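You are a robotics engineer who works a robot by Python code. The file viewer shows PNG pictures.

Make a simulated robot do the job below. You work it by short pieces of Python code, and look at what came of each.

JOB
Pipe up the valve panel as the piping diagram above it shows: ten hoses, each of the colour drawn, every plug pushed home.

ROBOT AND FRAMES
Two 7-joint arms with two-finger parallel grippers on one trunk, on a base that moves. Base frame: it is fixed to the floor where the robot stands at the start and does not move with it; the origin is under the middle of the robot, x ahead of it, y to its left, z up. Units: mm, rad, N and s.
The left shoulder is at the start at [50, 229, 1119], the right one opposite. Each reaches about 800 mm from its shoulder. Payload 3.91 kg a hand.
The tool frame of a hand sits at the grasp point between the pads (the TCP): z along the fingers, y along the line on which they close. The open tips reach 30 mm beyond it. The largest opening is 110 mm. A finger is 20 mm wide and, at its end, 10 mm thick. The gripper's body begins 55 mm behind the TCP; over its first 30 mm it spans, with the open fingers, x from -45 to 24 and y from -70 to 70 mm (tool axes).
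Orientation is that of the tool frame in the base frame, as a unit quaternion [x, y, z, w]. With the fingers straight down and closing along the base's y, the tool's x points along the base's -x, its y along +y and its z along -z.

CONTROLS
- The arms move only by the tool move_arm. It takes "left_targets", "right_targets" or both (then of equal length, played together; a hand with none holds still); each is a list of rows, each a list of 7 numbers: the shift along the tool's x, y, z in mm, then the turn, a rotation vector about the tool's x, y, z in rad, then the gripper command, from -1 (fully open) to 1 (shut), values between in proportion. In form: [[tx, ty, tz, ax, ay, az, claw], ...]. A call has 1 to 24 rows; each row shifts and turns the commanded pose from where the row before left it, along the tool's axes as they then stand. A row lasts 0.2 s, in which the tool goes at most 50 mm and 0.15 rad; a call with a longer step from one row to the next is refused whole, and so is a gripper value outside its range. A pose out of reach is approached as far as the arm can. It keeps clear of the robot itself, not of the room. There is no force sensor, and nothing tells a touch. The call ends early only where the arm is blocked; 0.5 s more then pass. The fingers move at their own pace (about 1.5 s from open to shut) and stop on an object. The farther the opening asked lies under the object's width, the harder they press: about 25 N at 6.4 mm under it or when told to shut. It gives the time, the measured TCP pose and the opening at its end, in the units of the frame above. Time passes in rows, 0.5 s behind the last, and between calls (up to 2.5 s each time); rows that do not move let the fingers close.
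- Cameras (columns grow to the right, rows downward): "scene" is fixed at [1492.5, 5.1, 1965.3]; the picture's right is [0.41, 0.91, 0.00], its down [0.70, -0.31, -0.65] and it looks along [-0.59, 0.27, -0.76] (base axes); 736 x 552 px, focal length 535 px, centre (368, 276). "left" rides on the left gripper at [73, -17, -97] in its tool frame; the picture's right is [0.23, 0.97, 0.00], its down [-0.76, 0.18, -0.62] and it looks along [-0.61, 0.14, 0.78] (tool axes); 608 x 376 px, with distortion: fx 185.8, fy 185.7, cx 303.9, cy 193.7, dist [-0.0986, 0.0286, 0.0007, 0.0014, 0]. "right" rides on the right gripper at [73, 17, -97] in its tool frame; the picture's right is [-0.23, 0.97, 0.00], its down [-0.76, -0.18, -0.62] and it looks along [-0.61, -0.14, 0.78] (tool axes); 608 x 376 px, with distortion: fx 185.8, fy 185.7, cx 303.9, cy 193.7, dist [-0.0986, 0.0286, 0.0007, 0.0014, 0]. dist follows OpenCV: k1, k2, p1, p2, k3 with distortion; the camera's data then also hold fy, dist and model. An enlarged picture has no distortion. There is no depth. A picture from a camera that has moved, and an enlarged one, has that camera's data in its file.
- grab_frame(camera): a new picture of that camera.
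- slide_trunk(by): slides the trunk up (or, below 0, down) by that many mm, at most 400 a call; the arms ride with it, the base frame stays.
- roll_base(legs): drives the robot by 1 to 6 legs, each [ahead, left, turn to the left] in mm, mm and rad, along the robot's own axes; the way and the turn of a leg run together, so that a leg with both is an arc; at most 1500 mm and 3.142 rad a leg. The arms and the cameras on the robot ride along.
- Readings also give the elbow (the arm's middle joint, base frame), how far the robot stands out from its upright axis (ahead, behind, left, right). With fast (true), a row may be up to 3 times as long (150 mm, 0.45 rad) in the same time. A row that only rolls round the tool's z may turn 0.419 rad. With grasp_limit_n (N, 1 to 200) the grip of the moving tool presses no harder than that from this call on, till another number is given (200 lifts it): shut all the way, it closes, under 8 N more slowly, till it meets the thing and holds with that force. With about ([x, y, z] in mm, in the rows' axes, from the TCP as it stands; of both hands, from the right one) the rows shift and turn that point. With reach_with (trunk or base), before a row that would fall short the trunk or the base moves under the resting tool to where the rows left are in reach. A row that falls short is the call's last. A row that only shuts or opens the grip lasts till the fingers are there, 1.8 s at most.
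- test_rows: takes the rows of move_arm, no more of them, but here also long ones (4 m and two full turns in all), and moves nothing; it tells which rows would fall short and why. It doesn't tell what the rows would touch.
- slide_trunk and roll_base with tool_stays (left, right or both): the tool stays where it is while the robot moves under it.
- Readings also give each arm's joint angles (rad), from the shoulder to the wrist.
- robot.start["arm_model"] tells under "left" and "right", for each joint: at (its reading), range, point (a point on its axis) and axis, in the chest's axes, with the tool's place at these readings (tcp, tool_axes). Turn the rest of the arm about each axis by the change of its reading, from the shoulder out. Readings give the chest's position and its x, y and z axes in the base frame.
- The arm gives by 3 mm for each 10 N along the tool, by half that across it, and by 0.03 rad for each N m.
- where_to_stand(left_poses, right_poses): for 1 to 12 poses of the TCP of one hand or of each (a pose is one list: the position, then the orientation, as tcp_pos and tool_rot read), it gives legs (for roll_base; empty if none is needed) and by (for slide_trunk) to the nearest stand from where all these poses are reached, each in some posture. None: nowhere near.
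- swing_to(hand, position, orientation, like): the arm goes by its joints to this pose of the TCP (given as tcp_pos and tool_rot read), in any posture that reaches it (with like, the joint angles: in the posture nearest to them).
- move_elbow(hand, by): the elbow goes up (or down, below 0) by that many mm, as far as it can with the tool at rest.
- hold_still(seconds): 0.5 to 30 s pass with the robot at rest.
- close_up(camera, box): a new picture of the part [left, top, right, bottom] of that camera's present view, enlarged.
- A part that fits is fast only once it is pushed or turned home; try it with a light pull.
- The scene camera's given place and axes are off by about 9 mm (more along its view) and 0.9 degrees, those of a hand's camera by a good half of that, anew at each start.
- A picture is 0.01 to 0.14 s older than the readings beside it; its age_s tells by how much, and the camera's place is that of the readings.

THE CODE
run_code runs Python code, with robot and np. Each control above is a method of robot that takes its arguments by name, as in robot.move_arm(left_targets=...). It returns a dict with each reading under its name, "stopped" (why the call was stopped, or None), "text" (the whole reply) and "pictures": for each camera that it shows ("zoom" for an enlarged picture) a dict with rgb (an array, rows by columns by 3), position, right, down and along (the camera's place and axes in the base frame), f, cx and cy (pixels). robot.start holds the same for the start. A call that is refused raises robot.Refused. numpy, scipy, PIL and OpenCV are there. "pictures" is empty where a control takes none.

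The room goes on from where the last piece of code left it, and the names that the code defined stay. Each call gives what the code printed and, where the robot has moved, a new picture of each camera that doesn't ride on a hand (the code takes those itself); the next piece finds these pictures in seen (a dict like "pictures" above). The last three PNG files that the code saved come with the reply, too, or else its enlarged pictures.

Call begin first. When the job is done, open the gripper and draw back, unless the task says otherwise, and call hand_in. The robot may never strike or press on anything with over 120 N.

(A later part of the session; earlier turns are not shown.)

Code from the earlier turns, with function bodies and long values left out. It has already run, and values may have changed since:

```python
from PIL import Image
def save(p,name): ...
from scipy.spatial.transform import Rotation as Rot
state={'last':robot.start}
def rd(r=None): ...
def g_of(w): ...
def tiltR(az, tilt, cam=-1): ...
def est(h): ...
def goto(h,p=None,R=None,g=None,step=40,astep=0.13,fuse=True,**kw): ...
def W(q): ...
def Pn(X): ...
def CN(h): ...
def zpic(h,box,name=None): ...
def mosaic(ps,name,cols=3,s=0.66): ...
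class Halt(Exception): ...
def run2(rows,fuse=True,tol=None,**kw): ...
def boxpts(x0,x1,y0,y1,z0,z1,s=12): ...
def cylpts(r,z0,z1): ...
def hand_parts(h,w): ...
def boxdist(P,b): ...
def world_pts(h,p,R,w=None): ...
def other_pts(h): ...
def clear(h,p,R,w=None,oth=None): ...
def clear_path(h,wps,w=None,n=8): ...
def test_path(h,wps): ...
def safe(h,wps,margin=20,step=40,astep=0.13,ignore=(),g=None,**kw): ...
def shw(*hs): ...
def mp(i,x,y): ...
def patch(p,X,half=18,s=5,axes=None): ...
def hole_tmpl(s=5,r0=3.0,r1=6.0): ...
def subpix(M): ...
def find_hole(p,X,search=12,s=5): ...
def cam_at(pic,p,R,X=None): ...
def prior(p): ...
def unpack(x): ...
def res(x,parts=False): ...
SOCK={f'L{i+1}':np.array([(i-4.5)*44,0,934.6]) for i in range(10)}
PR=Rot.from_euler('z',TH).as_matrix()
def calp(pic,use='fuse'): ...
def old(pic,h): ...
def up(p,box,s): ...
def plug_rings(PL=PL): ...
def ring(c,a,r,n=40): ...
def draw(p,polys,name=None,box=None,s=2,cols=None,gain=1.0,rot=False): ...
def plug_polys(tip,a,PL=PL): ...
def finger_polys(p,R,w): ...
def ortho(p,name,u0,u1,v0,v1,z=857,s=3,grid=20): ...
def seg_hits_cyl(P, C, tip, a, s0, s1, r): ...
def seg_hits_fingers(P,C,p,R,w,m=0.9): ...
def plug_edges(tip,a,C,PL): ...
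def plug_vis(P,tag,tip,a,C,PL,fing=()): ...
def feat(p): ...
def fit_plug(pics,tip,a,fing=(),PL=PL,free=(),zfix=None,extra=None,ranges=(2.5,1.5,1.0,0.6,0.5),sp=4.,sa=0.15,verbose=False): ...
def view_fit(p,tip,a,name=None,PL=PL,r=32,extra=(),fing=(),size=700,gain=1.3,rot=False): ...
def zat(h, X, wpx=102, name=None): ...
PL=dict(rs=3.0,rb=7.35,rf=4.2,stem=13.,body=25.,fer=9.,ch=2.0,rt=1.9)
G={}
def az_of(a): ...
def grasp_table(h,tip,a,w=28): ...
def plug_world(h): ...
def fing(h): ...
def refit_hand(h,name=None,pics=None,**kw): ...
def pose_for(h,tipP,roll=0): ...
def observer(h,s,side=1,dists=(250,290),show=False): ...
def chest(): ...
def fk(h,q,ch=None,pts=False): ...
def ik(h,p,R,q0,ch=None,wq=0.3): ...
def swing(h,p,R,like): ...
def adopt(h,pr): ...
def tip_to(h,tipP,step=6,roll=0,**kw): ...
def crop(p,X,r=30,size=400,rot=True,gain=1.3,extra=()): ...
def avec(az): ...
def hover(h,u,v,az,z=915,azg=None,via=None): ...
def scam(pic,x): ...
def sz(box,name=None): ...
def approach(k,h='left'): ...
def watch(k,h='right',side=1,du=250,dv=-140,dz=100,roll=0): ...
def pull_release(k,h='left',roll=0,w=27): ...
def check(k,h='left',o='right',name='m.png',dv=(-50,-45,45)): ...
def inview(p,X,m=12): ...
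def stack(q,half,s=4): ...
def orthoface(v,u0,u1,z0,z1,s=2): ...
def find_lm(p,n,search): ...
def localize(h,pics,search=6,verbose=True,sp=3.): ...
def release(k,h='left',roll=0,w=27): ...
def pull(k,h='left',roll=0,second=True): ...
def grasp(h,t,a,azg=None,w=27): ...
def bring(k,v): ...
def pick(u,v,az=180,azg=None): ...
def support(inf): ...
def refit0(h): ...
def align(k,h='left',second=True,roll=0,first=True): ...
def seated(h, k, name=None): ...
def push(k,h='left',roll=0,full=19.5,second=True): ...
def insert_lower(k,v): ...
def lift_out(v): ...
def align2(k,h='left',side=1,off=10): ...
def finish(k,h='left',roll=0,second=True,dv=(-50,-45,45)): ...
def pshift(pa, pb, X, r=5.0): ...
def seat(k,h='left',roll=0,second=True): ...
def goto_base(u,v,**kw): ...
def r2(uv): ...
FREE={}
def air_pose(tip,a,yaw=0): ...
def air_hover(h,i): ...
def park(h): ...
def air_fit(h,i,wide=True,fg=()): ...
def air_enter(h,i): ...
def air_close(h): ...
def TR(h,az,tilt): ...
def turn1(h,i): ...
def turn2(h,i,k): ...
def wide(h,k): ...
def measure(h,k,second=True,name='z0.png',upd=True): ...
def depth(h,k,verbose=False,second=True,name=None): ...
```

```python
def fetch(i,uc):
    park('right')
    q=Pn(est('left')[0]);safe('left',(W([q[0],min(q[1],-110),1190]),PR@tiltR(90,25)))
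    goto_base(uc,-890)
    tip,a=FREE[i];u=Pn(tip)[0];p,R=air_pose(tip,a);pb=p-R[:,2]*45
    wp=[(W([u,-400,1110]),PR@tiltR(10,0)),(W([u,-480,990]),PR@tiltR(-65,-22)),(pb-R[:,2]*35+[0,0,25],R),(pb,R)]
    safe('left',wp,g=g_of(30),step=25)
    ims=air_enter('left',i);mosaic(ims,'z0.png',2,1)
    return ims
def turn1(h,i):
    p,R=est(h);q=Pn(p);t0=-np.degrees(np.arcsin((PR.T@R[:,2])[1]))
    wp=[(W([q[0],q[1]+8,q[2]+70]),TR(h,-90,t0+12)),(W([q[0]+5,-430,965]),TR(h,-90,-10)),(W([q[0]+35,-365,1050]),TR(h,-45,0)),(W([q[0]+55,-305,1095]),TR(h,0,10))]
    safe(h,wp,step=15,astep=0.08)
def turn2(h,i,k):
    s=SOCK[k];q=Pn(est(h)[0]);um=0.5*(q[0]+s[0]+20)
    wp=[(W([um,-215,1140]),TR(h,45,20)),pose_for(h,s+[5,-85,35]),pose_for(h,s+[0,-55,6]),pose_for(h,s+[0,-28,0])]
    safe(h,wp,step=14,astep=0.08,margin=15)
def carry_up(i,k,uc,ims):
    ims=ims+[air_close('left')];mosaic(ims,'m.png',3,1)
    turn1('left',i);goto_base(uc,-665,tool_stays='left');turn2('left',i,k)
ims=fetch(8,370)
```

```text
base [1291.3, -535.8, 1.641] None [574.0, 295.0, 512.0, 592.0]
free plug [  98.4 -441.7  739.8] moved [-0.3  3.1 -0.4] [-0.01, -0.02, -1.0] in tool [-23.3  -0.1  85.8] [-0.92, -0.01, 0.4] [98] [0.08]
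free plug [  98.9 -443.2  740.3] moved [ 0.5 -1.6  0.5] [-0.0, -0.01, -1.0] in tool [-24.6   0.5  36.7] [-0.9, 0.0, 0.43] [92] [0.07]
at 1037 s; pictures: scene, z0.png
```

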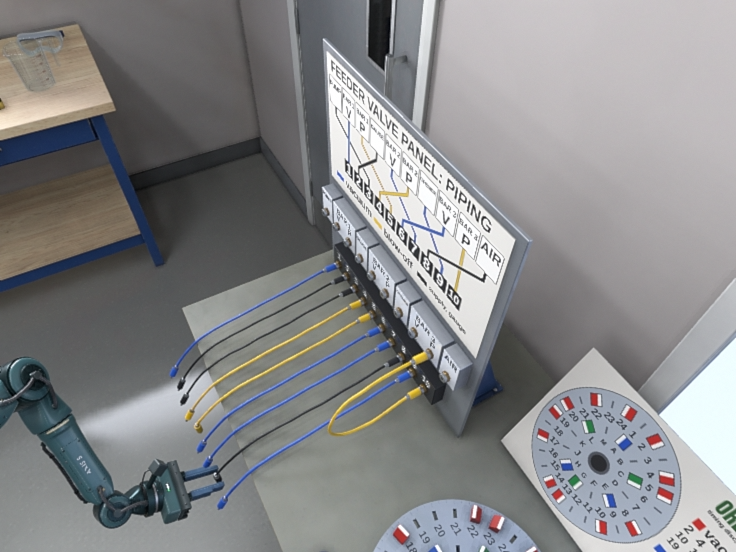

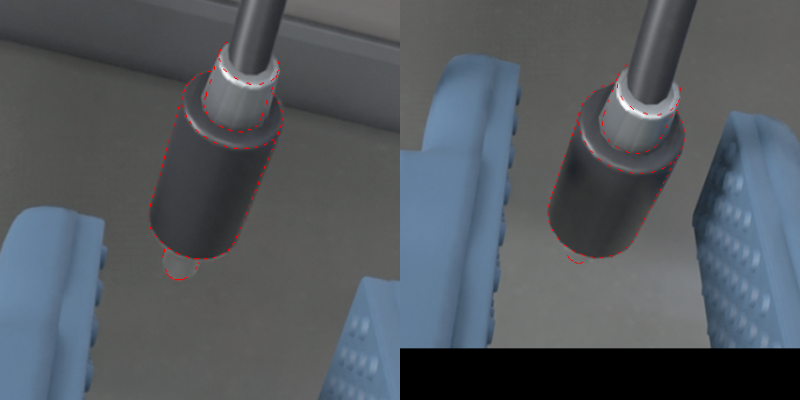

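```python
carry_up(8,'U10',400,ims);watch('U10');align('U10')
```

```text
width 12.9
in tool [-24.4   0.2  39.8] [-0.897, 0.007, 0.443] [41] [0.13]
base [1309.5, -308.6, 1.648] None [478.0, 295.0, 577.0, 592.0]
left loc U8 n10 n7 n9 dp [-0.79, 0.72, 1.77] da [0.0002, -0.0022, -0.0027] res 0.12
right loc U10 U7 U8 l9 n7 dp [1.26, -0.01, -0.14] da [-0.0004, -0.0028, 0.0025] res 0.34
tip-socket [0.78, -27.27, 3.26] axis [0.027, 1.0, 0.012] in tool [-24.19, -0.7, 38.58] [-0.9, -0.016, 0.435] [40, 58] [0.17, 0.08]
left loc U8 n10 n9 dp [-0.64, -0.45, -0.68] da [-0.0061, 0.0031, -0.0002] res 0.09
right loc U10 l9 dp [-0.54, 1.15, -1.41] da [0.0003, -0.0018, 0.0008] res 0.07
tip-socket [-0.76, -4.56, -1.48] axis [0.001, 1.0, -0.012] in tool [-24.43, -0.66, 39.32] [-0.898, -0.017, 0.44] [38, 53] [0.15, 0.15]
left loc U8 n10 n8 n9 dp [1.02, 0.36, 0.12] da [0.0004, -0.0005, 0.0006] res 0.09
right loc U10 l9 dp [-0.64, 1.06, -1.3] da [0.0002, -0.0017, 0.0007] res 0.07
tip-socket [0.66, -4.08, 0.5] axis [-0.011, 1.0, 0.006] in tool [-24.37, -0.31, 38.89] [-0.9, -0.007, 0.435] [40, 50] [0.15, 0.15]
left loc U8 n10 n9 dp [-1.03, 0.5, 1.17] da [0.0042, -0.0026, 0.0011] res 0.07
right loc U10 l9 dp [-0.22, 0.89, -1.29] da [0.0003, -0.0015, 0.0007] res 0.06
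tip-socket [-0.87, -3.5, 1.14] axis [0.002, 1.0, 0.0] in tool [-24.1, -0.44, 38.97] [-0.899, -0.009, 0.438] [42, 55] [0.19, 0.11]
left loc U8 n10 n9 dp [0.43, -0.44, -0.13] da [-0.0037, 0.0018, -0.0007] res 0.1
right loc U10 l9 dp [-0.64, 1.02, -1.29] da [0.0003, -0.0018, 0.001] res 0.07
tip-socket [0.34, -4.02, -0.07] axis [-0.001, 1.0, -0.002] in tool [-24.29, -0.38, 38.83] [-0.899, -0.008, 0.437] [39, 51] [0.15, 0.11]
at 1063 s; pictures: scene, m.png, z0.png
```

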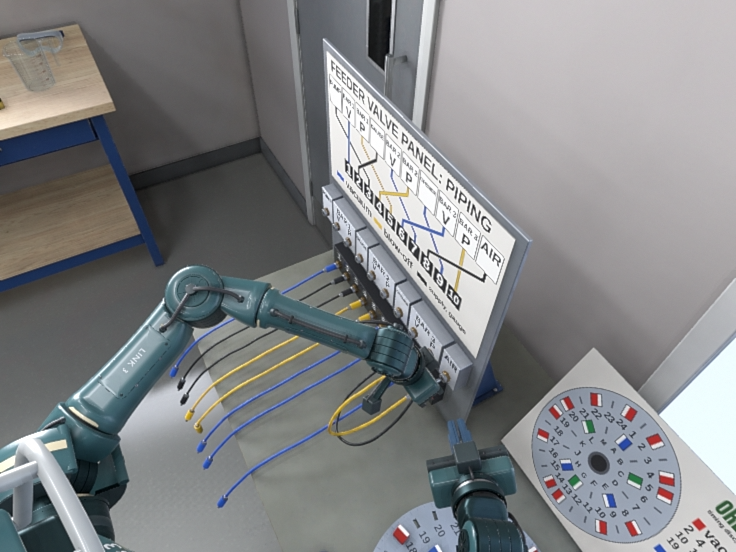

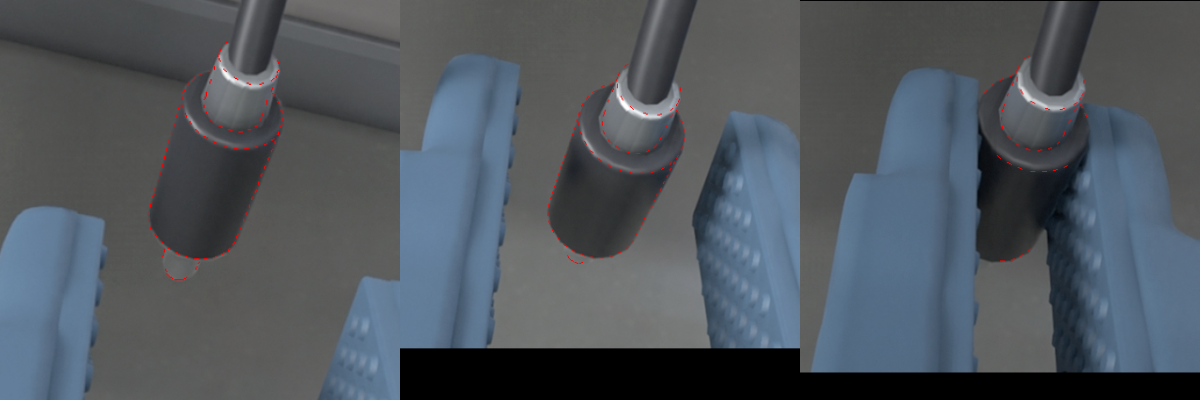

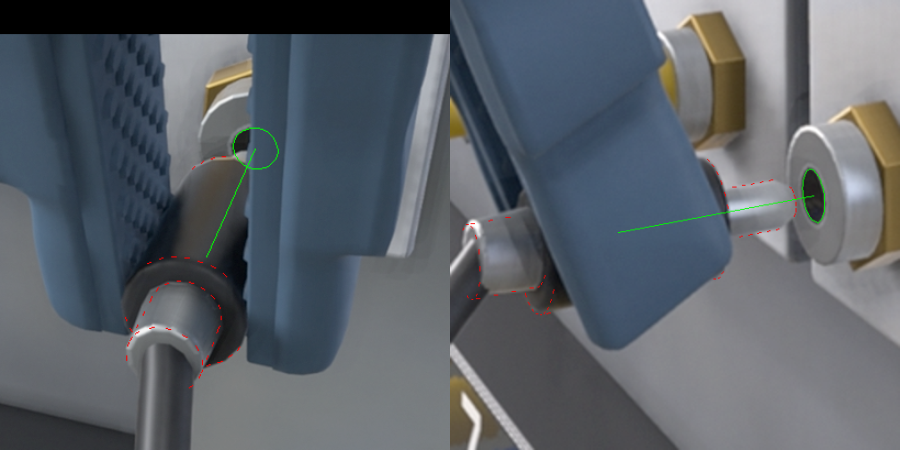

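```python
finish('U10')
ims=fetch(6,280)
```

```text
depth by hand [0.1, 3.6, 0.1] by plug 4.15 side None n 3 0 w 12.9
  depth by hand [0.3, 13.1, -0.1] by plug 12.46 side None n 3 0 w 12.9
  depth by hand [-3.1, 16.7, -1.8] by plug 16.34 side 16.66 n 1 2 w 12.9
  depth by hand [0.2, 13.5, 0.1] by plug 13.72 side 13.2 n 4 2 w 12.9
  plug against socket moved: more push 0.01 pull 0.16
base [1208.8, -540.9, 1.641] None [579.0, 295.0, 480.0, 591.0]
free plug [  12.6 -466.3  748.3] moved [-3.2  1.4  2.9] [-0.01, -0.54, -0.84] in tool [-21.2  -2.7  82.4] [-0.92, -0.06, 0.39] [99] [0.04]
free plug [  12.4 -467.2  748.6] moved [-0.2 -0.9  0.3] [-0.01, -0.54, -0.84] in tool [-25.   -0.2  37.6] [-0.91, -0.0, 0.42] [98] [0.05]
at 1090 s; pictures: scene, c.png, z0.png
```

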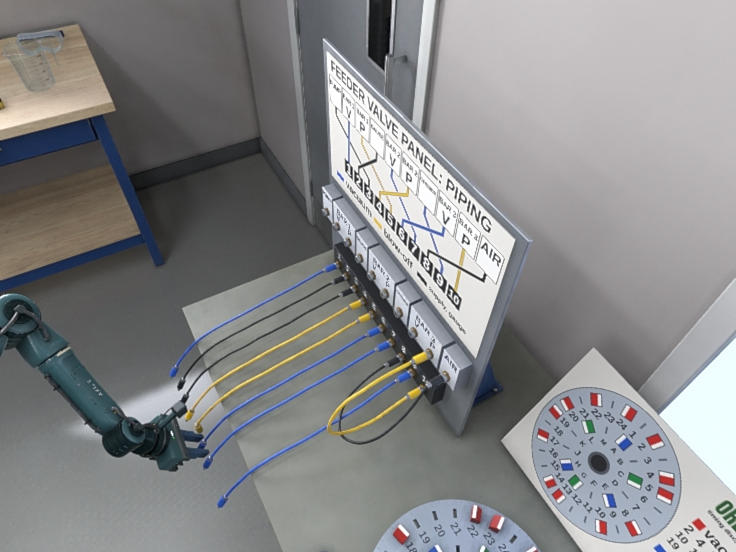

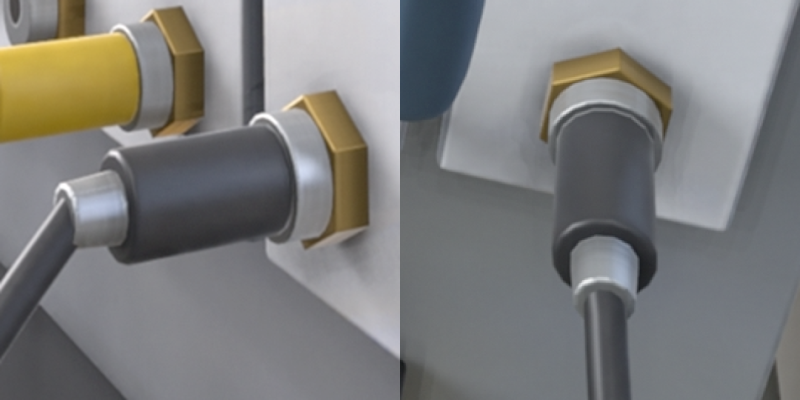

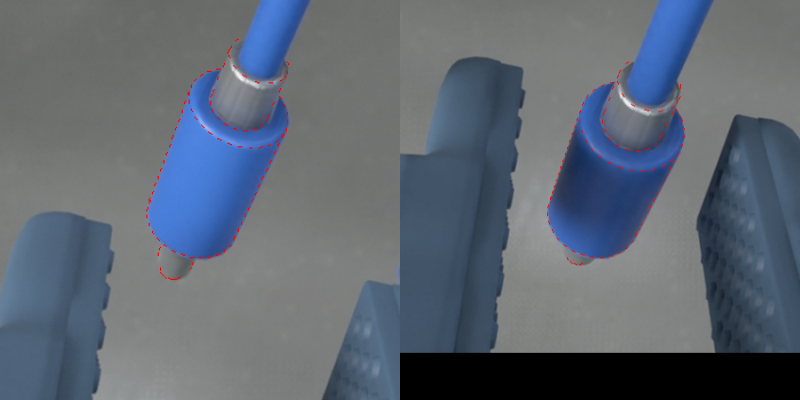

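```python
def tip_only(h,tipP,step=4):
    p,R=est(h);return goto(h,W(tipP)-R@G[h]['tip'],R,step=step,fuse=False)
def align(k,h='left',second=True,roll=0,first=True):
    s=SOCK[k]
    if first:
        e,ax,pics,pr=measure(h,k,second,name=None);adopt(h,pr)
        if abs(e[0])>7 or abs(e[2])>7: raise Halt('far off')
    for i in range(5):
        if i==0 or np.hypot(ax[0],ax[2])>0.025: tip_to(h,s+[0,-5,0])
        else: tip_only(h,s+[e[0]*0.25,-5+0.4*i,e[2]*0.25])
        e,ax,pics,pr=measure(h,k,second);adopt(h,pr)
        if np.hypot(e[0],e[2])<0.8 and max(state['meas']['mad'])<0.25: return e
    raise Halt('not aligned')
carry_up(6,'U8',310,ims);watch('U8');align('U8')
```

```text
width 13.1
in tool [-24.3  -0.3  38.4] [-0.908, -0.006, 0.418] [45] [0.09]
base [1217.1, -310.4, 1.642] None [479.0, 295.0, 574.0, 592.0]
left loc U6 n10 n5 n6 n7 n9 dp [0.44, 1.19, 1.4] da [0.001, -0.0018, -0.0005] res 0.09
right loc U5 U6 U7 U8 l8 n4 dp [0.71, 1.52, 0.16] da [-0.0002, -0.0009, 0.0001] res 0.43
tip-socket [0.99, -27.51, 2.49] axis [0.005, 1.0, 0.005] in tool [-24.33, -0.36, 38.4] [-0.909, -0.01, 0.417] [44, 60] [0.19, 0.1]
left loc U6 l9 n10 n5 n6 n7 n9 dp [-0.17, -0.07, 0.15] da [-0.002, 0.0017, -0.0048] res 0.32
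right loc U8 l8 l9 n4 dp [0.44, 1.44, 0.1] da [-0.0015, -0.0009, -0.0017] res 0.61
tip-socket [0.15, -5.13, -0.15] axis [0.011, 1.0, -0.005] in tool [-24.23, -0.54, 38.59] [-0.907, -0.016, 0.42] [42, 50] [0.18, 0.16]
at 1115 s; pictures: scene, m.png, z0.png
```

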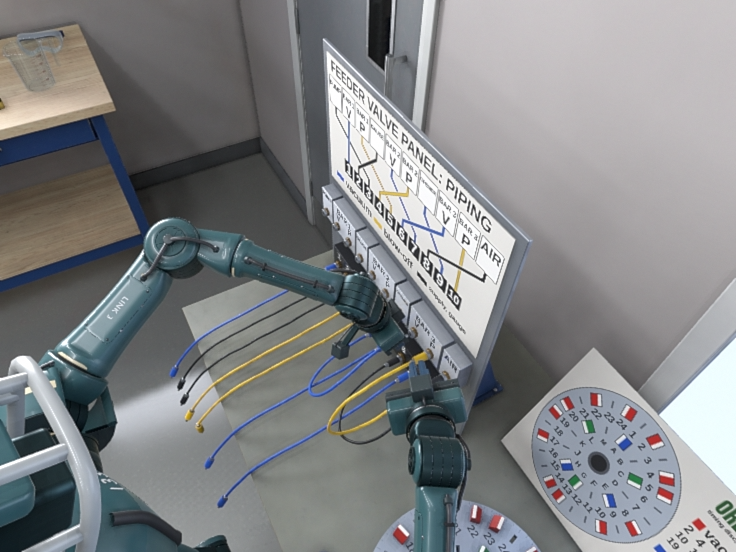

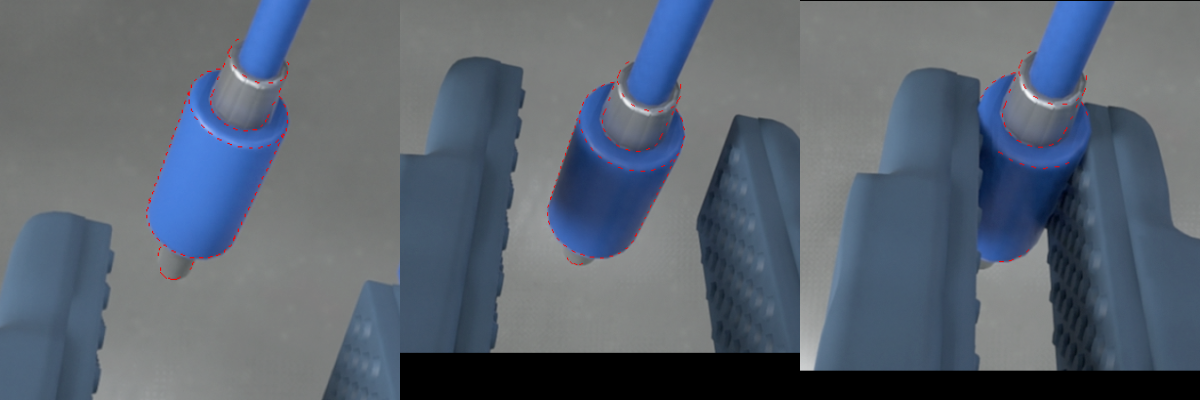

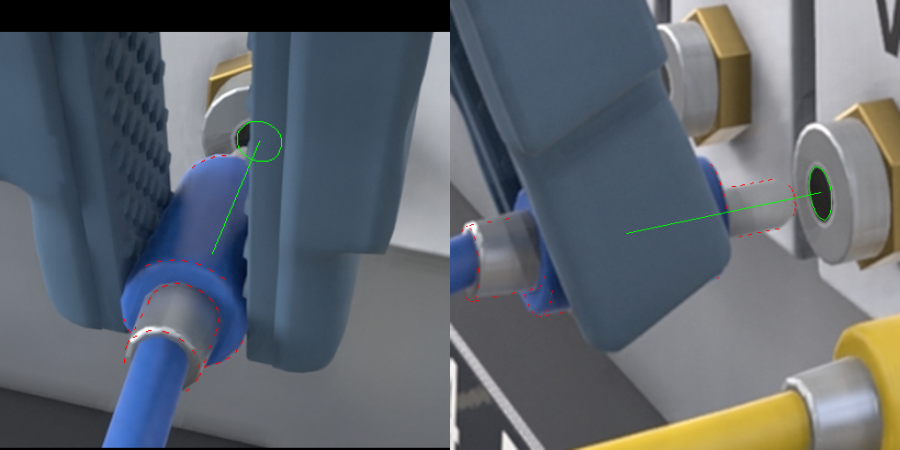

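```python
finish('U8')
ims=fetch(9,370)
```

```text
depth by hand [0.2, 3.5, -0.1] by plug 3.6 side None n 8 0 w 13.1
  depth by hand [0.1, 13.1, -0.0] by plug 13.31 side None n 3 0 w 13.1
  depth by hand [0.1, 13.2, -0.0] by plug 13.42 side 11.49 n 3 4 w 13.1
  depth by hand [0.2, 13.2, -0.2] by plug 13.13 side 12.26 n 8 2 w 13.1
  plug against socket moved: more push 0.02 pull 0.14
base [1292.0, -535.1, 1.643] None [574.0, 295.0, 493.0, 591.0]
free plug [ 150.5 -463.5  746.4] moved [-5.9  3.7  1. ] [0.01, -0.42, -0.91] in tool [-20.5  -5.5  84.1] [-0.86, -0.04, 0.51] [75] [0.07]
free plug [ 152.1 -462.5  744. ] moved [ 1.6  1.  -2.4] [0.01, -0.42, -0.91] in tool [-25.2   1.6  40.8] [-0.91, 0.0, 0.41] [78] [0.08]
at 1140 s; pictures: scene, c.png, z0.png
```

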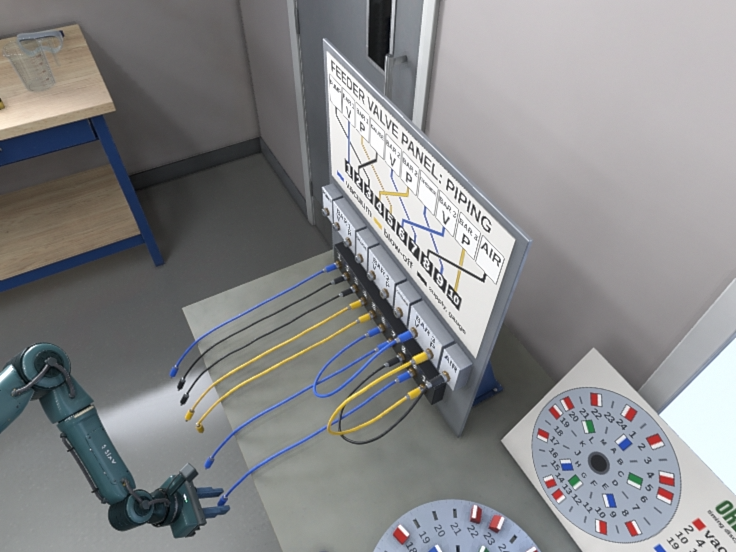

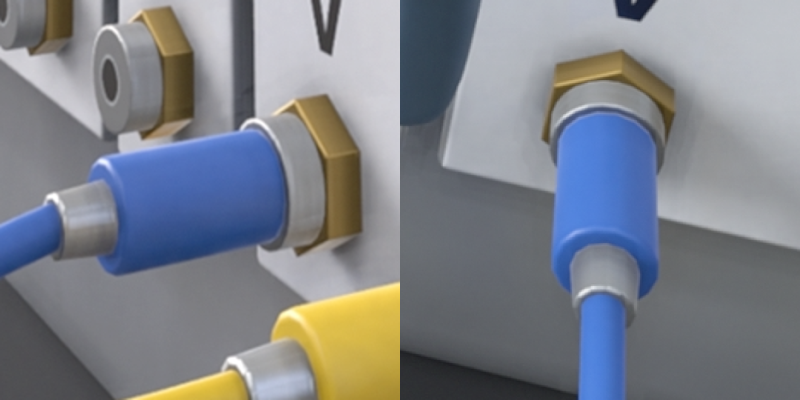

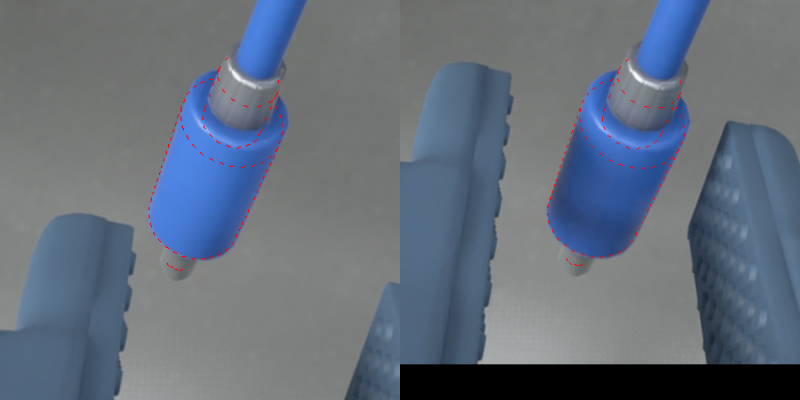

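```python
def air_fit(h,i,wide=True,fg=()):
    tip,a=FREE[i];rd(robot.hold_still(seconds=0.5));V=zat(h,tip-a*24,105);best=None;c=tip-a*22
    for dp in(0,-6,6):
        a0=Rot.from_rotvec(np.radians(dp)*PR[:,0]).apply(a)
        for o in(([0,0,0],[0,3,0],[0,-3,0],[4,0,0],[-4,0,0]) if wide else([0,0,0],[0,1.5,0],[0,-1.5,0])):
            t,aa,inf=fit_plug([V],c+a0*22+PR@o,a0,fing=fg,PL=PL,ranges=(3,2,1.2,0.6,0.5) if wide else(1.5,1,0.6,0.5),sp=5,sa=0.08)
            sc=inf['n'][0]-100*inf['mad'][0]
            if best is None or sc>best[0]:best=(sc,t,aa,inf)
        if best[3]['n'][0]>=92 and best[3]['mad'][0]<0.1: break
    _,t,aa,inf=best;p,R=est(h)
    print('free plug',Pn(t),'moved',PR.T@(t-tip),np.round(PR.T@aa,2).tolist(),'in tool',R.T@(t-p),np.round(R.T@aa,2).tolist(),inf['n'],inf['mad'])
    im=view_fit(V,t,aa,PL=PL,size=400,r=34,fing=fg)
    if min(inf['n'])<82 or max(inf['mad'])>0.15: save(dict(rgb=im),'z0.png');raise Halt('poor fit')
    FREE[i]=(t,aa);return im
ims=[air_fit('left',9,False,[fing('left')])]
goto('left',*air_pose(*FREE[9]),step=4,astep=0.04,fuse=False)
ims.append(air_fit('left',9,False,[fing('left')]))
goto('left',*air_pose(*FREE[9]),step=4,astep=0.04,fuse=False)
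mosaic(ims,'z0.png',2,1)
```

```text
free plug [ 151.1 -464.5  745.6] moved [-1.  -2.   1.5] [-0.02, -0.53, -0.85] in tool [-24.9  -1.   35.8] [-0.95, -0.03, 0.31] [99] [0.04]
free plug [ 150.6 -465.2  746.8] moved [-0.5 -0.7  1.2] [-0.02, -0.53, -0.85] in tool [-24.3  -0.5  36.9] [-0.91, 0.0, 0.42] [98] [0.05]
at 1143 s; pictures: scene, z0.png
```

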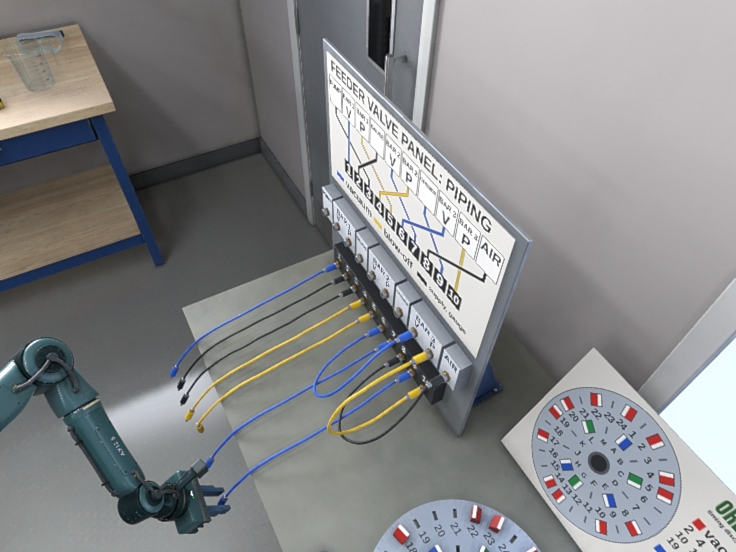

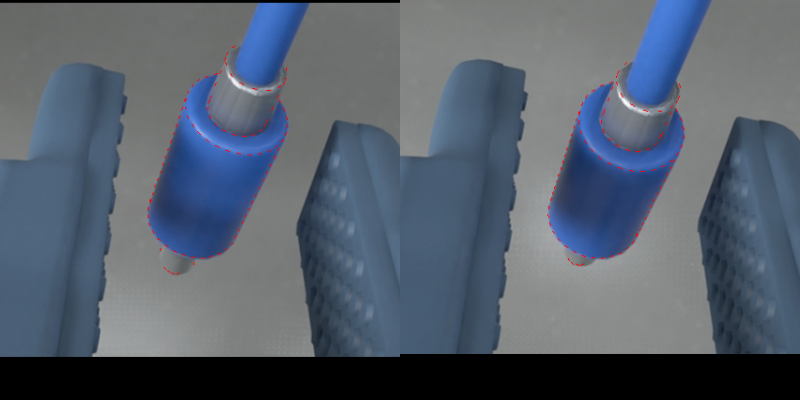

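```python
def turn1(h,i,k):
    p,R=est(h);q=Pn(p);t0=-np.degrees(np.arcsin((PR.T@R[:,2])[1]));du=float(np.clip((SOCK[k][0]-q[0])*0.45,-45,55))
    wp=[(W([q[0],q[1]+8,q[2]+70]),TR(h,-90,t0+12)),(W([q[0]+0.1*du,-430,965]),TR(h,-90,-10)),(W([q[0]+0.6*du,-365,1050]),TR(h,-45,0)),(W([q[0]+du,-305,1095]),TR(h,0,10))]
    safe(h,wp,step=15,astep=0.08)
def carry_up(i,k,uc,ims):
    ims=ims+[air_close('left')];mosaic(ims,'m.png',3,1)
    turn1('left',i,k);goto_base(uc,-665,tool_stays='left');turn2('left',i,k)
carry_up(9,'U7',290,ims);watch('U7');align('U7')
```

```text
width 13.0
in tool [-25.1  -0.3  39.3] [-0.909, -0.006, 0.417] [41] [0.07]
base [1199.0, -308.6, 1.649] None [482.0, 295.0, 535.0, 591.0]
left loc U5 n10 n3 n4 n5 n6 n8 n9 dp [0.46, 1.1, 1.41] da [-0.0012, -0.0044, 0.0017] res 0.18
right loc U5 U6 U7 n3 dp [-0.49, 0.41, 0.73] da [0.0024, -0.0004, -0.0018] res 0.1
tip-socket [3.28, -26.94, 1.8] axis [0.01, 1.0, -0.007] in tool [-25.24, -0.76, 38.9] [-0.906, -0.016, 0.423] [36, 61] [0.17, 0.12]
left loc U5 l8 n10 n4 n5 n6 n8 n9 dp [-1.11, 0.38, -0.09] da [0.0003, 0.0022, 0.0001] res 0.56
right loc U7 l6 l8 n3 dp [-0.1, 1.11, 0.36] da [-0.0004, 0.001, -0.0028] res 0.32
tip-socket [-1.18, -4.69, -0.45] axis [0.005, 1.0, 0.005] in tool [-25.01, -0.74, 39.21] [-0.908, -0.021, 0.419] [40, 53] [0.19, 0.13]
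left loc U5 n10 n4 n5 n6 n8 n9 dp [-0.1, -0.63, -0.62] da [0.001, -0.0001, -0.0006] res 0.11
right loc U7 l6 l8 n3 dp [-0.05, 0.94, 0.45] da [-0.0002, 0.0009, -0.0031] res 0.35
tip-socket [-0.29, -5.19, -0.57] axis [0.007, 1.0, 0.008] in tool [-25.07, -0.82, 39.1] [-0.909, -0.022, 0.417] [40, 53] [0.17, 0.11]
at 1168 s; pictures: scene, m.png, z0.png
```

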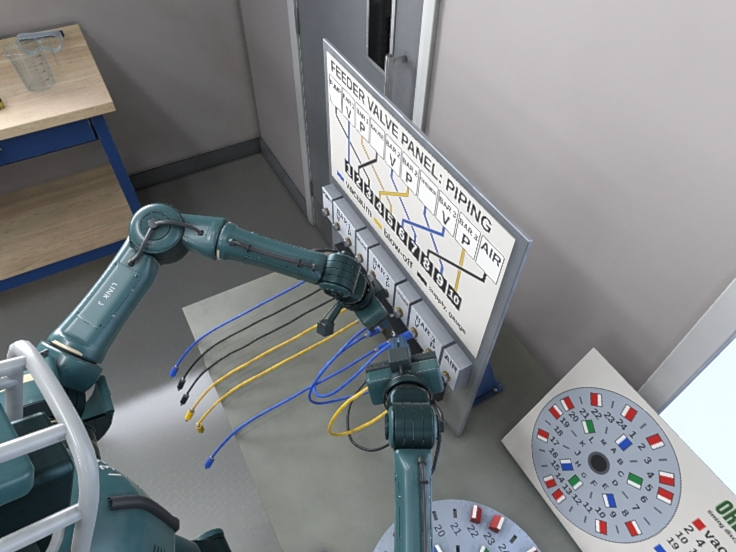

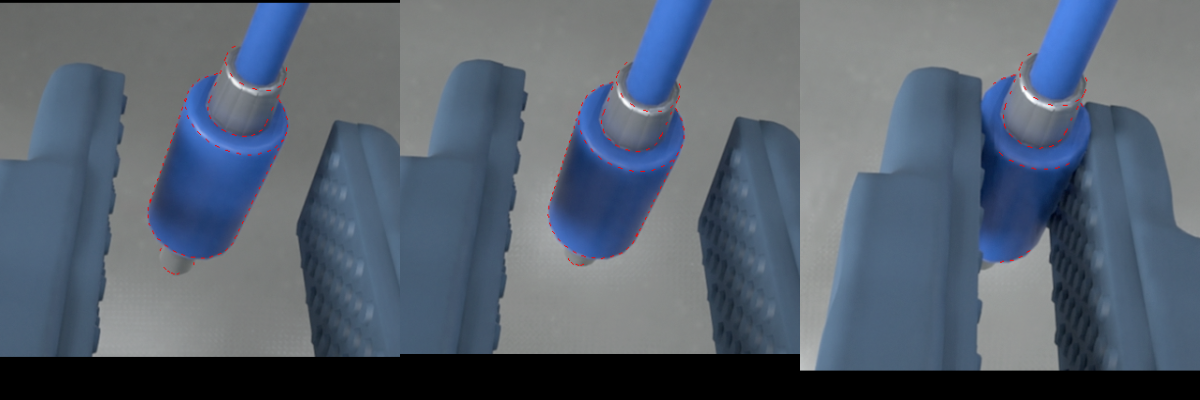

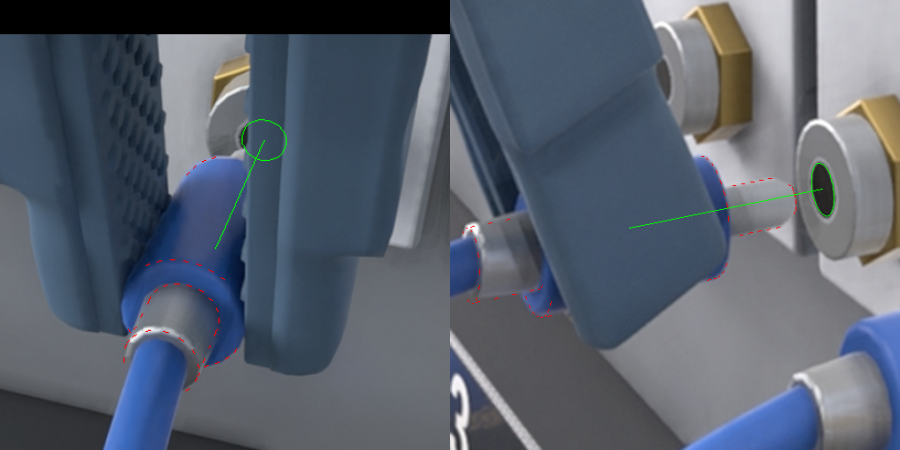

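```python
finish('U7')
ims=fetch(4,190)
```

```text
depth by hand [0.4, 3.1, 0.2] by plug 3.2 side None n 9 0 w 12.9
  depth by hand [0.3, 13.2, 0.0] by plug 13.16 side None n 3 0 w 12.9
  depth by hand [0.3, 13.2, 0.0] by plug 13.22 side 11.72 n 3 3 w 12.9
  depth by hand [0.4, 13.1, 0.1] by plug 13.04 side 10.92 n 9 1 w 12.9
  plug against socket moved: more push 0.04 pull 0.14
base [1119.5, -547.8, 1.643] None [572.0, 295.0, 511.0, 591.0]
free plug [ -75.5 -467.   748.2] moved [-1.3  2.4  1.7] [-0.01, -0.54, -0.84] in tool [-20.7  -1.5  82.6] [-0.91, -0.01, 0.41] [100] [0.05]
free plug [ -74.5 -467.7  746.8] moved [ 1.  -0.7 -1.4] [-0.01, -0.54, -0.84] in tool [-25.8   1.   39.1] [-0.9, -0.0, 0.43] [96] [0.05]
at 1195 s; pictures: scene, c.png, z0.png
```

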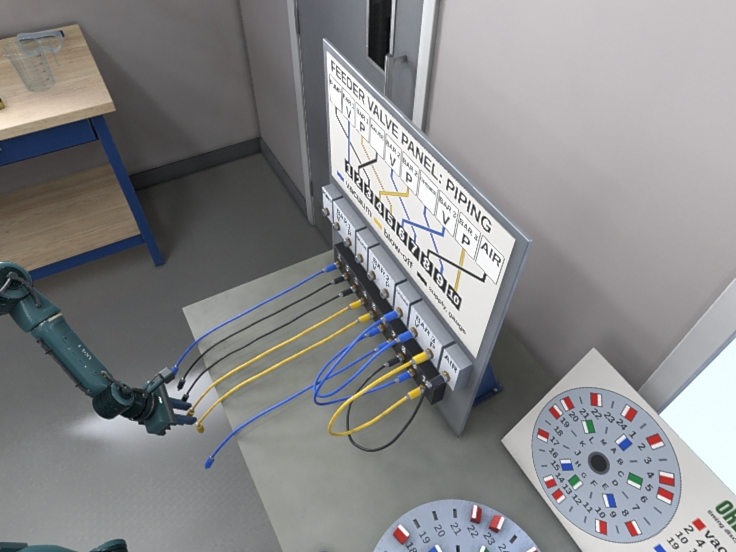

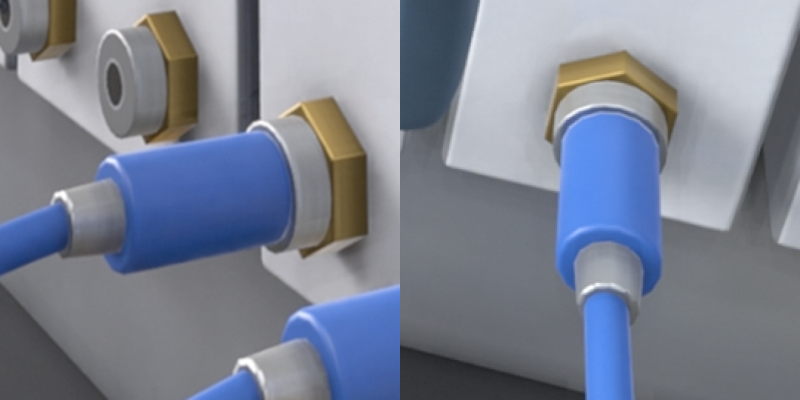

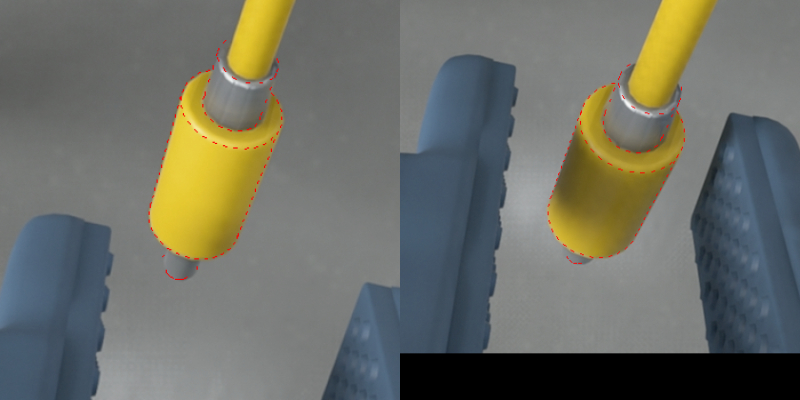

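```python
carry_up(4,'U6',220,ims);watch('U6');align('U6')
```

```text
width 12.6
in tool [-25.1  -0.2  38.6] [-0.91, -0.009, 0.414] [38] [0.09]
base [1129.9, -320.6, 1.633] None [480.0, 295.0, 577.0, 591.0]
left loc U4 n2 n3 n4 n5 n6 n7 n8 n9 dp [-0.46, 0.41, 0.68] da [0.0008, 0.0015, -0.0004] res 0.08
right loc U3 U4 U5 U6 l6 n2 dp [-0.45, 0.33, -0.05] da [0.0005, 0.0004, -0.0007] res 0.23
tip-socket [-0.06, -28.89, 1.05] axis [0.004, 1.0, -0.002] in tool [-25.03, -0.55, 38.01] [-0.909, -0.01, 0.416] [41, 60] [0.14, 0.09]
left loc U4 n3 n4 n5 n6 n7 n8 n9 dp [0.34, 0.91, 0.15] da [-0.0027, 0.0005, 0.0057] res 0.11
right loc U6 l5 l6 dp [-0.52, 1.12, -0.33] da [-0.0017, 0.002, -0.0013] res 0.15
tip-socket [-0.32, -4.05, -0.2] axis [-0.014, 1.0, -0.004] in tool [-25.03, -0.12, 38.29] [-0.908, -0.002, 0.418] [40, 47] [0.22, 0.16]
at 1220 s; pictures: scene, m.png, z0.png
```

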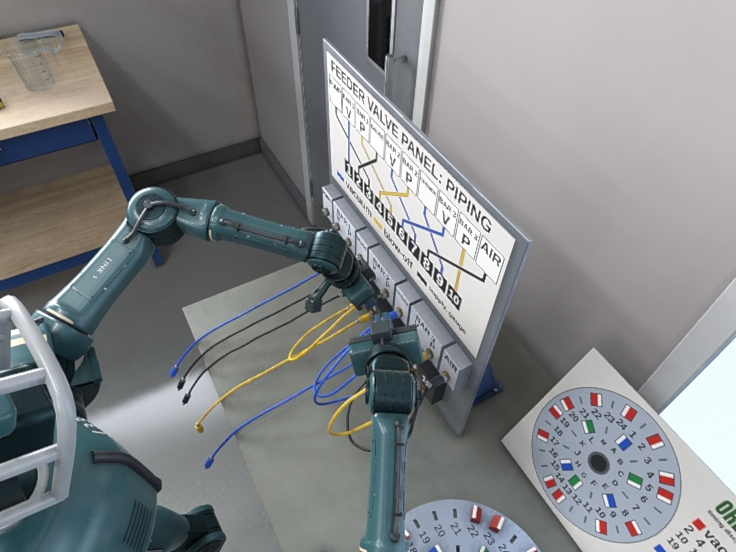

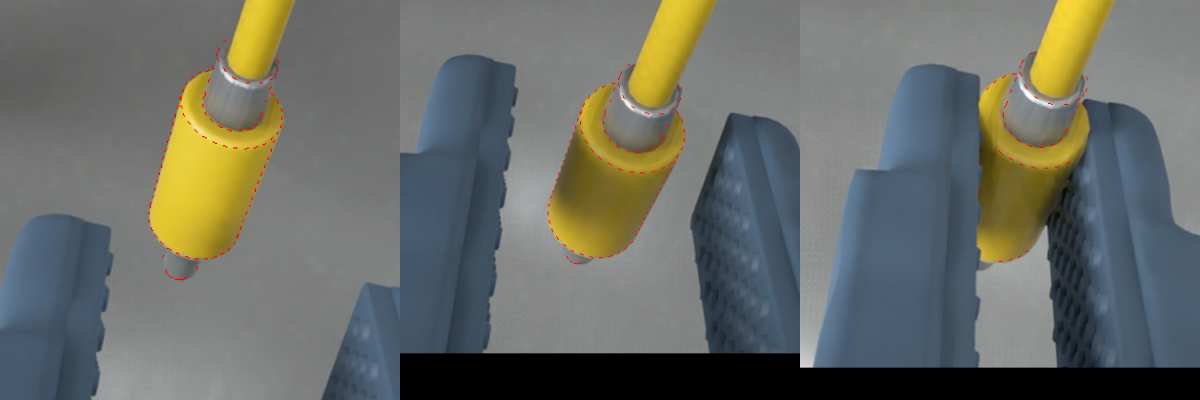

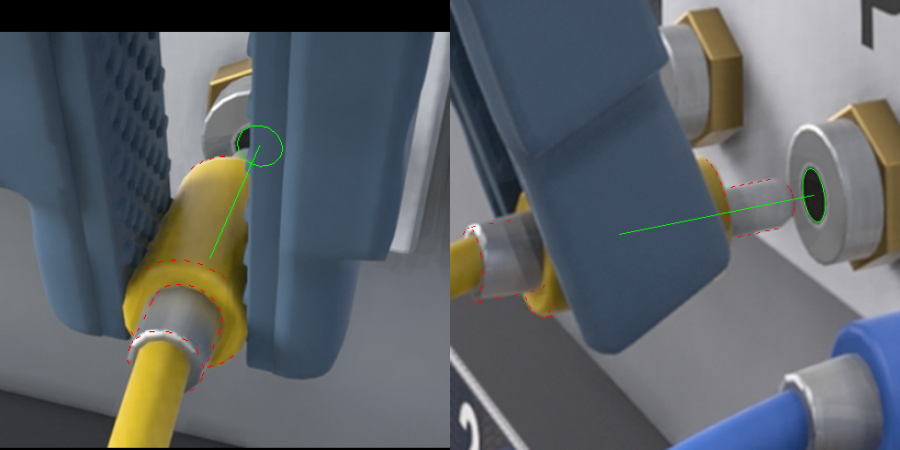

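```python
finish('U6')
ims=fetch(7,280)
```

```text
depth by hand [-0.1, 3.7, 0.0] by plug 3.82 side None n 9 0 w 12.6
  depth by hand [0.4, 12.8, 0.4] by plug 12.8 side None n 5 0 w 12.6
  depth by hand [-0.5, 14.1, -0.4] by plug 13.92 side 11.61 n 2 4 w 12.6
  depth by hand [-0.1, 13.3, -0.0] by plug 13.01 side 11.28 n 9 3 w 12.6
  plug against socket moved: more push 0.01 pull 0.13
base [1206.0, -545.3, 1.638] None [577.0, 295.0, 510.0, 591.0]
free plug [  55.5 -462.4  746.5] moved [-2.6  5.5  0.4] [-0.01, -0.51, -0.86] in tool [-19.2  -3.   87.3] [-0.9, -0.05, 0.43] [99] [0.04]
free plug [  56.3 -462.   745.4] moved [ 0.8  0.4 -1.1] [-0.01, -0.51, -0.86] in tool [-24.7   0.8  39.5] [-0.91, -0.01, 0.42] [98] [0.04]
at 1245 s; pictures: scene, c.png, z0.png
```

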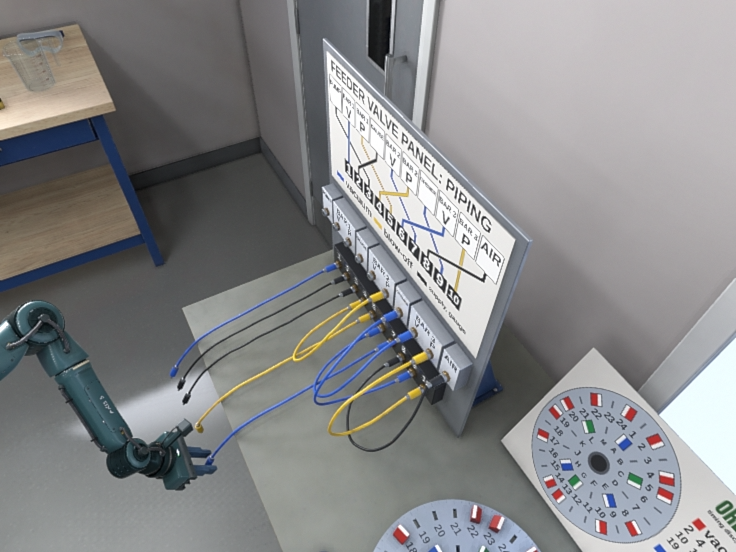

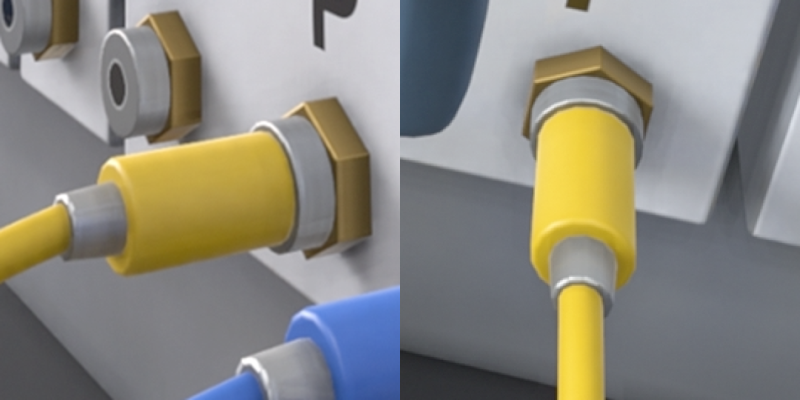

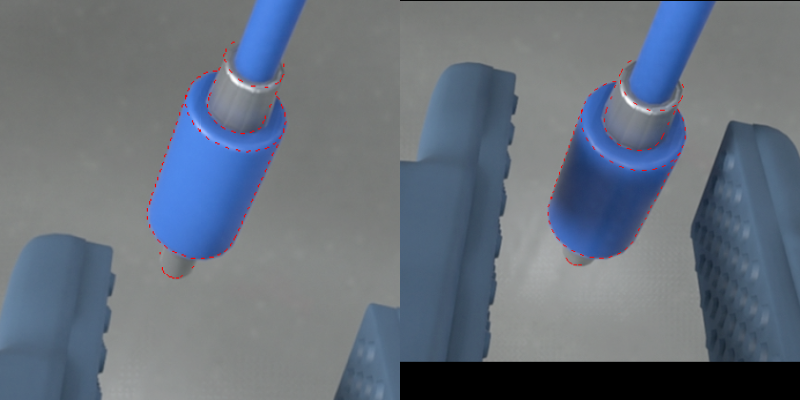

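```python
carry_up(7,'U5',190,ims);watch('U5');align('U5')
```

```text
width 12.6
in tool [-24.5  -0.4  37.9] [-0.904, -0.011, 0.428] [37] [0.09]
base [1097.9, -315.7, 1.644] None [482.0, 295.0, 538.0, 591.0]
left loc U3 n1 n2 n3 n5 n6 n8 dp [0.25, 0.29, 0.3] da [0.0011, 0.0005, -0.0003] res 0.06
right loc U2 U3 U4 U5 l5 dp [0.39, 1.29, -0.31] da [-0.0014, -0.0018, 0.0021] res 0.15
tip-socket [-0.08, -27.23, -0.67] axis [-0.003, 1.0, 0.003] in tool [-24.89, -0.47, 37.81] [-0.905, -0.008, 0.426] [39, 55] [0.18, 0.1]
left loc U3 l6 n1 n2 n3 n4 n5 n6 n8 dp [1.0, -0.46, 0.35] da [0.0013, -0.0002, 0.0038] res 0.34
right loc U5 l5 l6 dp [1.29, 1.53, -0.27] da [-0.0016, 0.0014, 0.0005] res 0.16
tip-socket [0.96, -5.7, -0.03] axis [0.002, 1.0, -0.007] in tool [-24.47, -0.56, 38.08] [-0.901, -0.014, 0.433] [39, 53] [0.17, 0.16]
left loc U3 l6 n1 n2 n3 n5 n6 n8 dp [0.25, 0.17, 0.98] da [0.0011, 0.0003, 0.0] res 0.07
right loc U5 l5 l6 dp [1.36, 1.47, -0.27] da [-0.0014, 0.0011, 0.0003] res 0.12
tip-socket [0.41, -4.37, 1.44] axis [-0.004, 1.0, -0.002] in tool [-24.69, -0.49, 37.71] [-0.903, -0.008, 0.43] [40, 52] [0.23, 0.14]
left loc U3 l6 n1 n2 n3 n5 n6 n8 dp [-0.32, 0.31, -0.06] da [-0.0007, 0.0003, -0.0005] res 0.31
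right loc U5 l5 l6 dp [1.23, 1.69, -0.41] da [-0.0019, 0.0014, 0.0007] res 0.19
tip-socket [-0.63, -4.0, -0.04] axis [-0.01, 1.0, -0.007] in tool [-24.46, -0.07, 37.96] [-0.901, -0.002, 0.434] [42, 50] [0.18, 0.18]
at 1271 s; pictures: scene, m.png, z0.png
```

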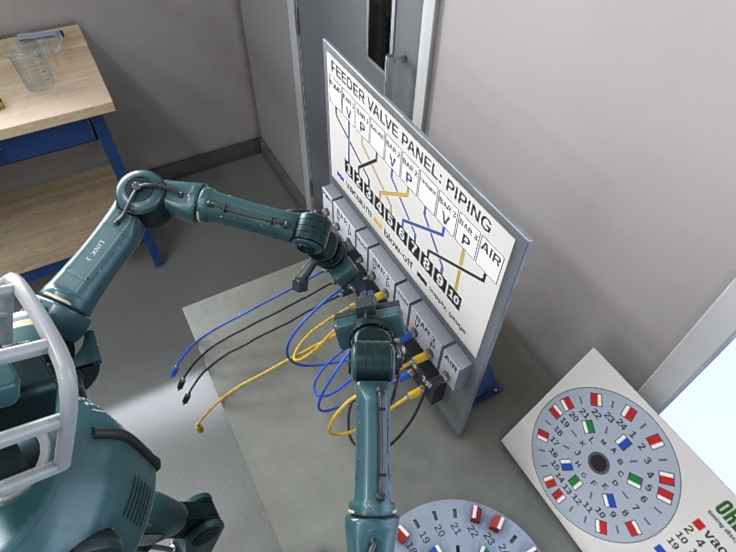

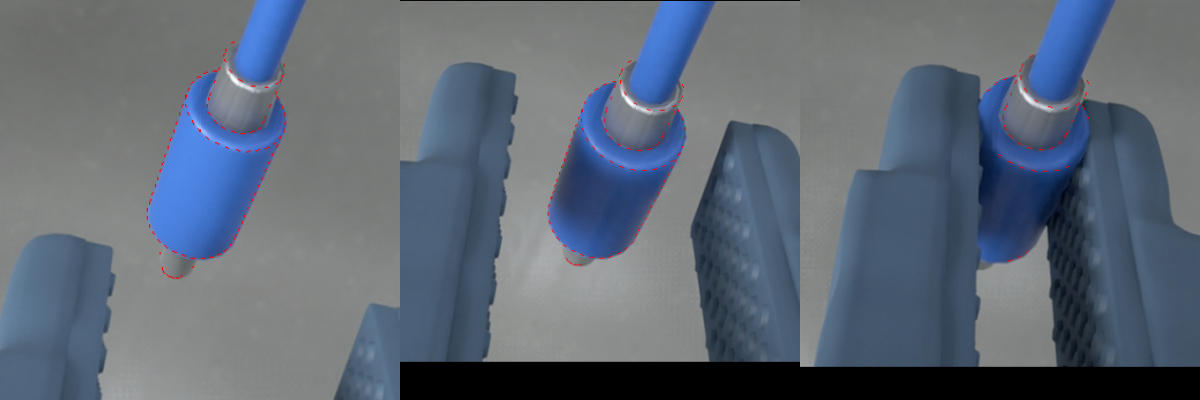

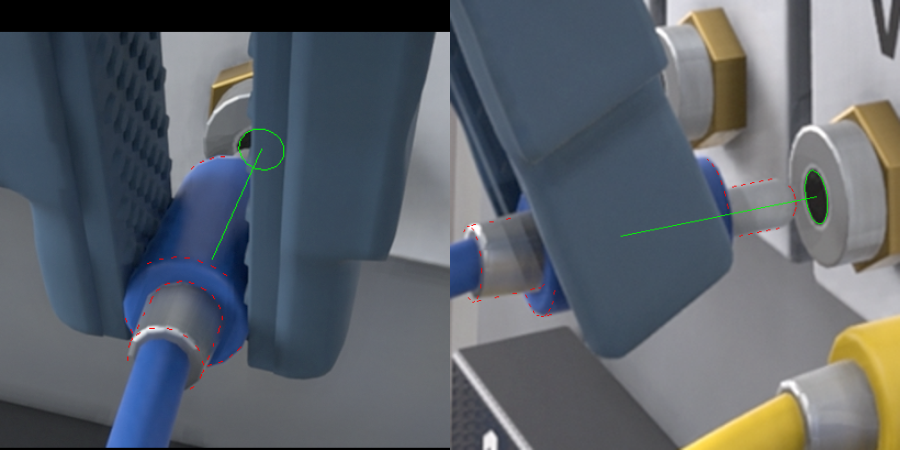

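```python
finish('U5')
ims=fetch(2,100)
```

```text
depth by hand [-0.1, 4.0, -0.0] by plug 4.34 side None n 10 0 w 12.6
  depth by hand [-0.2, 13.0, 0.1] by plug 13.54 side None n 3 0 w 12.6
  depth by hand [-0.1, 13.1, 0.2] by plug 13.69 side 11.58 n 3 4 w 12.6
  depth by hand [-0.0, 12.9, -0.0] by plug 13.21 side 12.73 n 9 2 w 12.6
  plug against socket moved: more push 0.04 pull 0.2
base [1026.3, -555.7, 1.65] None [571.0, 295.0, 522.0, 592.0]
free plug [-167.1 -460.4  742.9] moved [-2.2  4.5 -1.4] [-0.01, -0.51, -0.86] in tool [-20.9  -1.7  87.6] [-0.9, -0.01, 0.45] [93] [0.04]
free plug [-167.5 -460.9  743.3] moved [-0.3 -0.5  0.4] [-0.01, -0.51, -0.86] in tool [-24.6  -0.3  37.7] [-0.91, 0.0, 0.42] [97] [0.06]
at 1297 s; pictures: scene, c.png, z0.png
```

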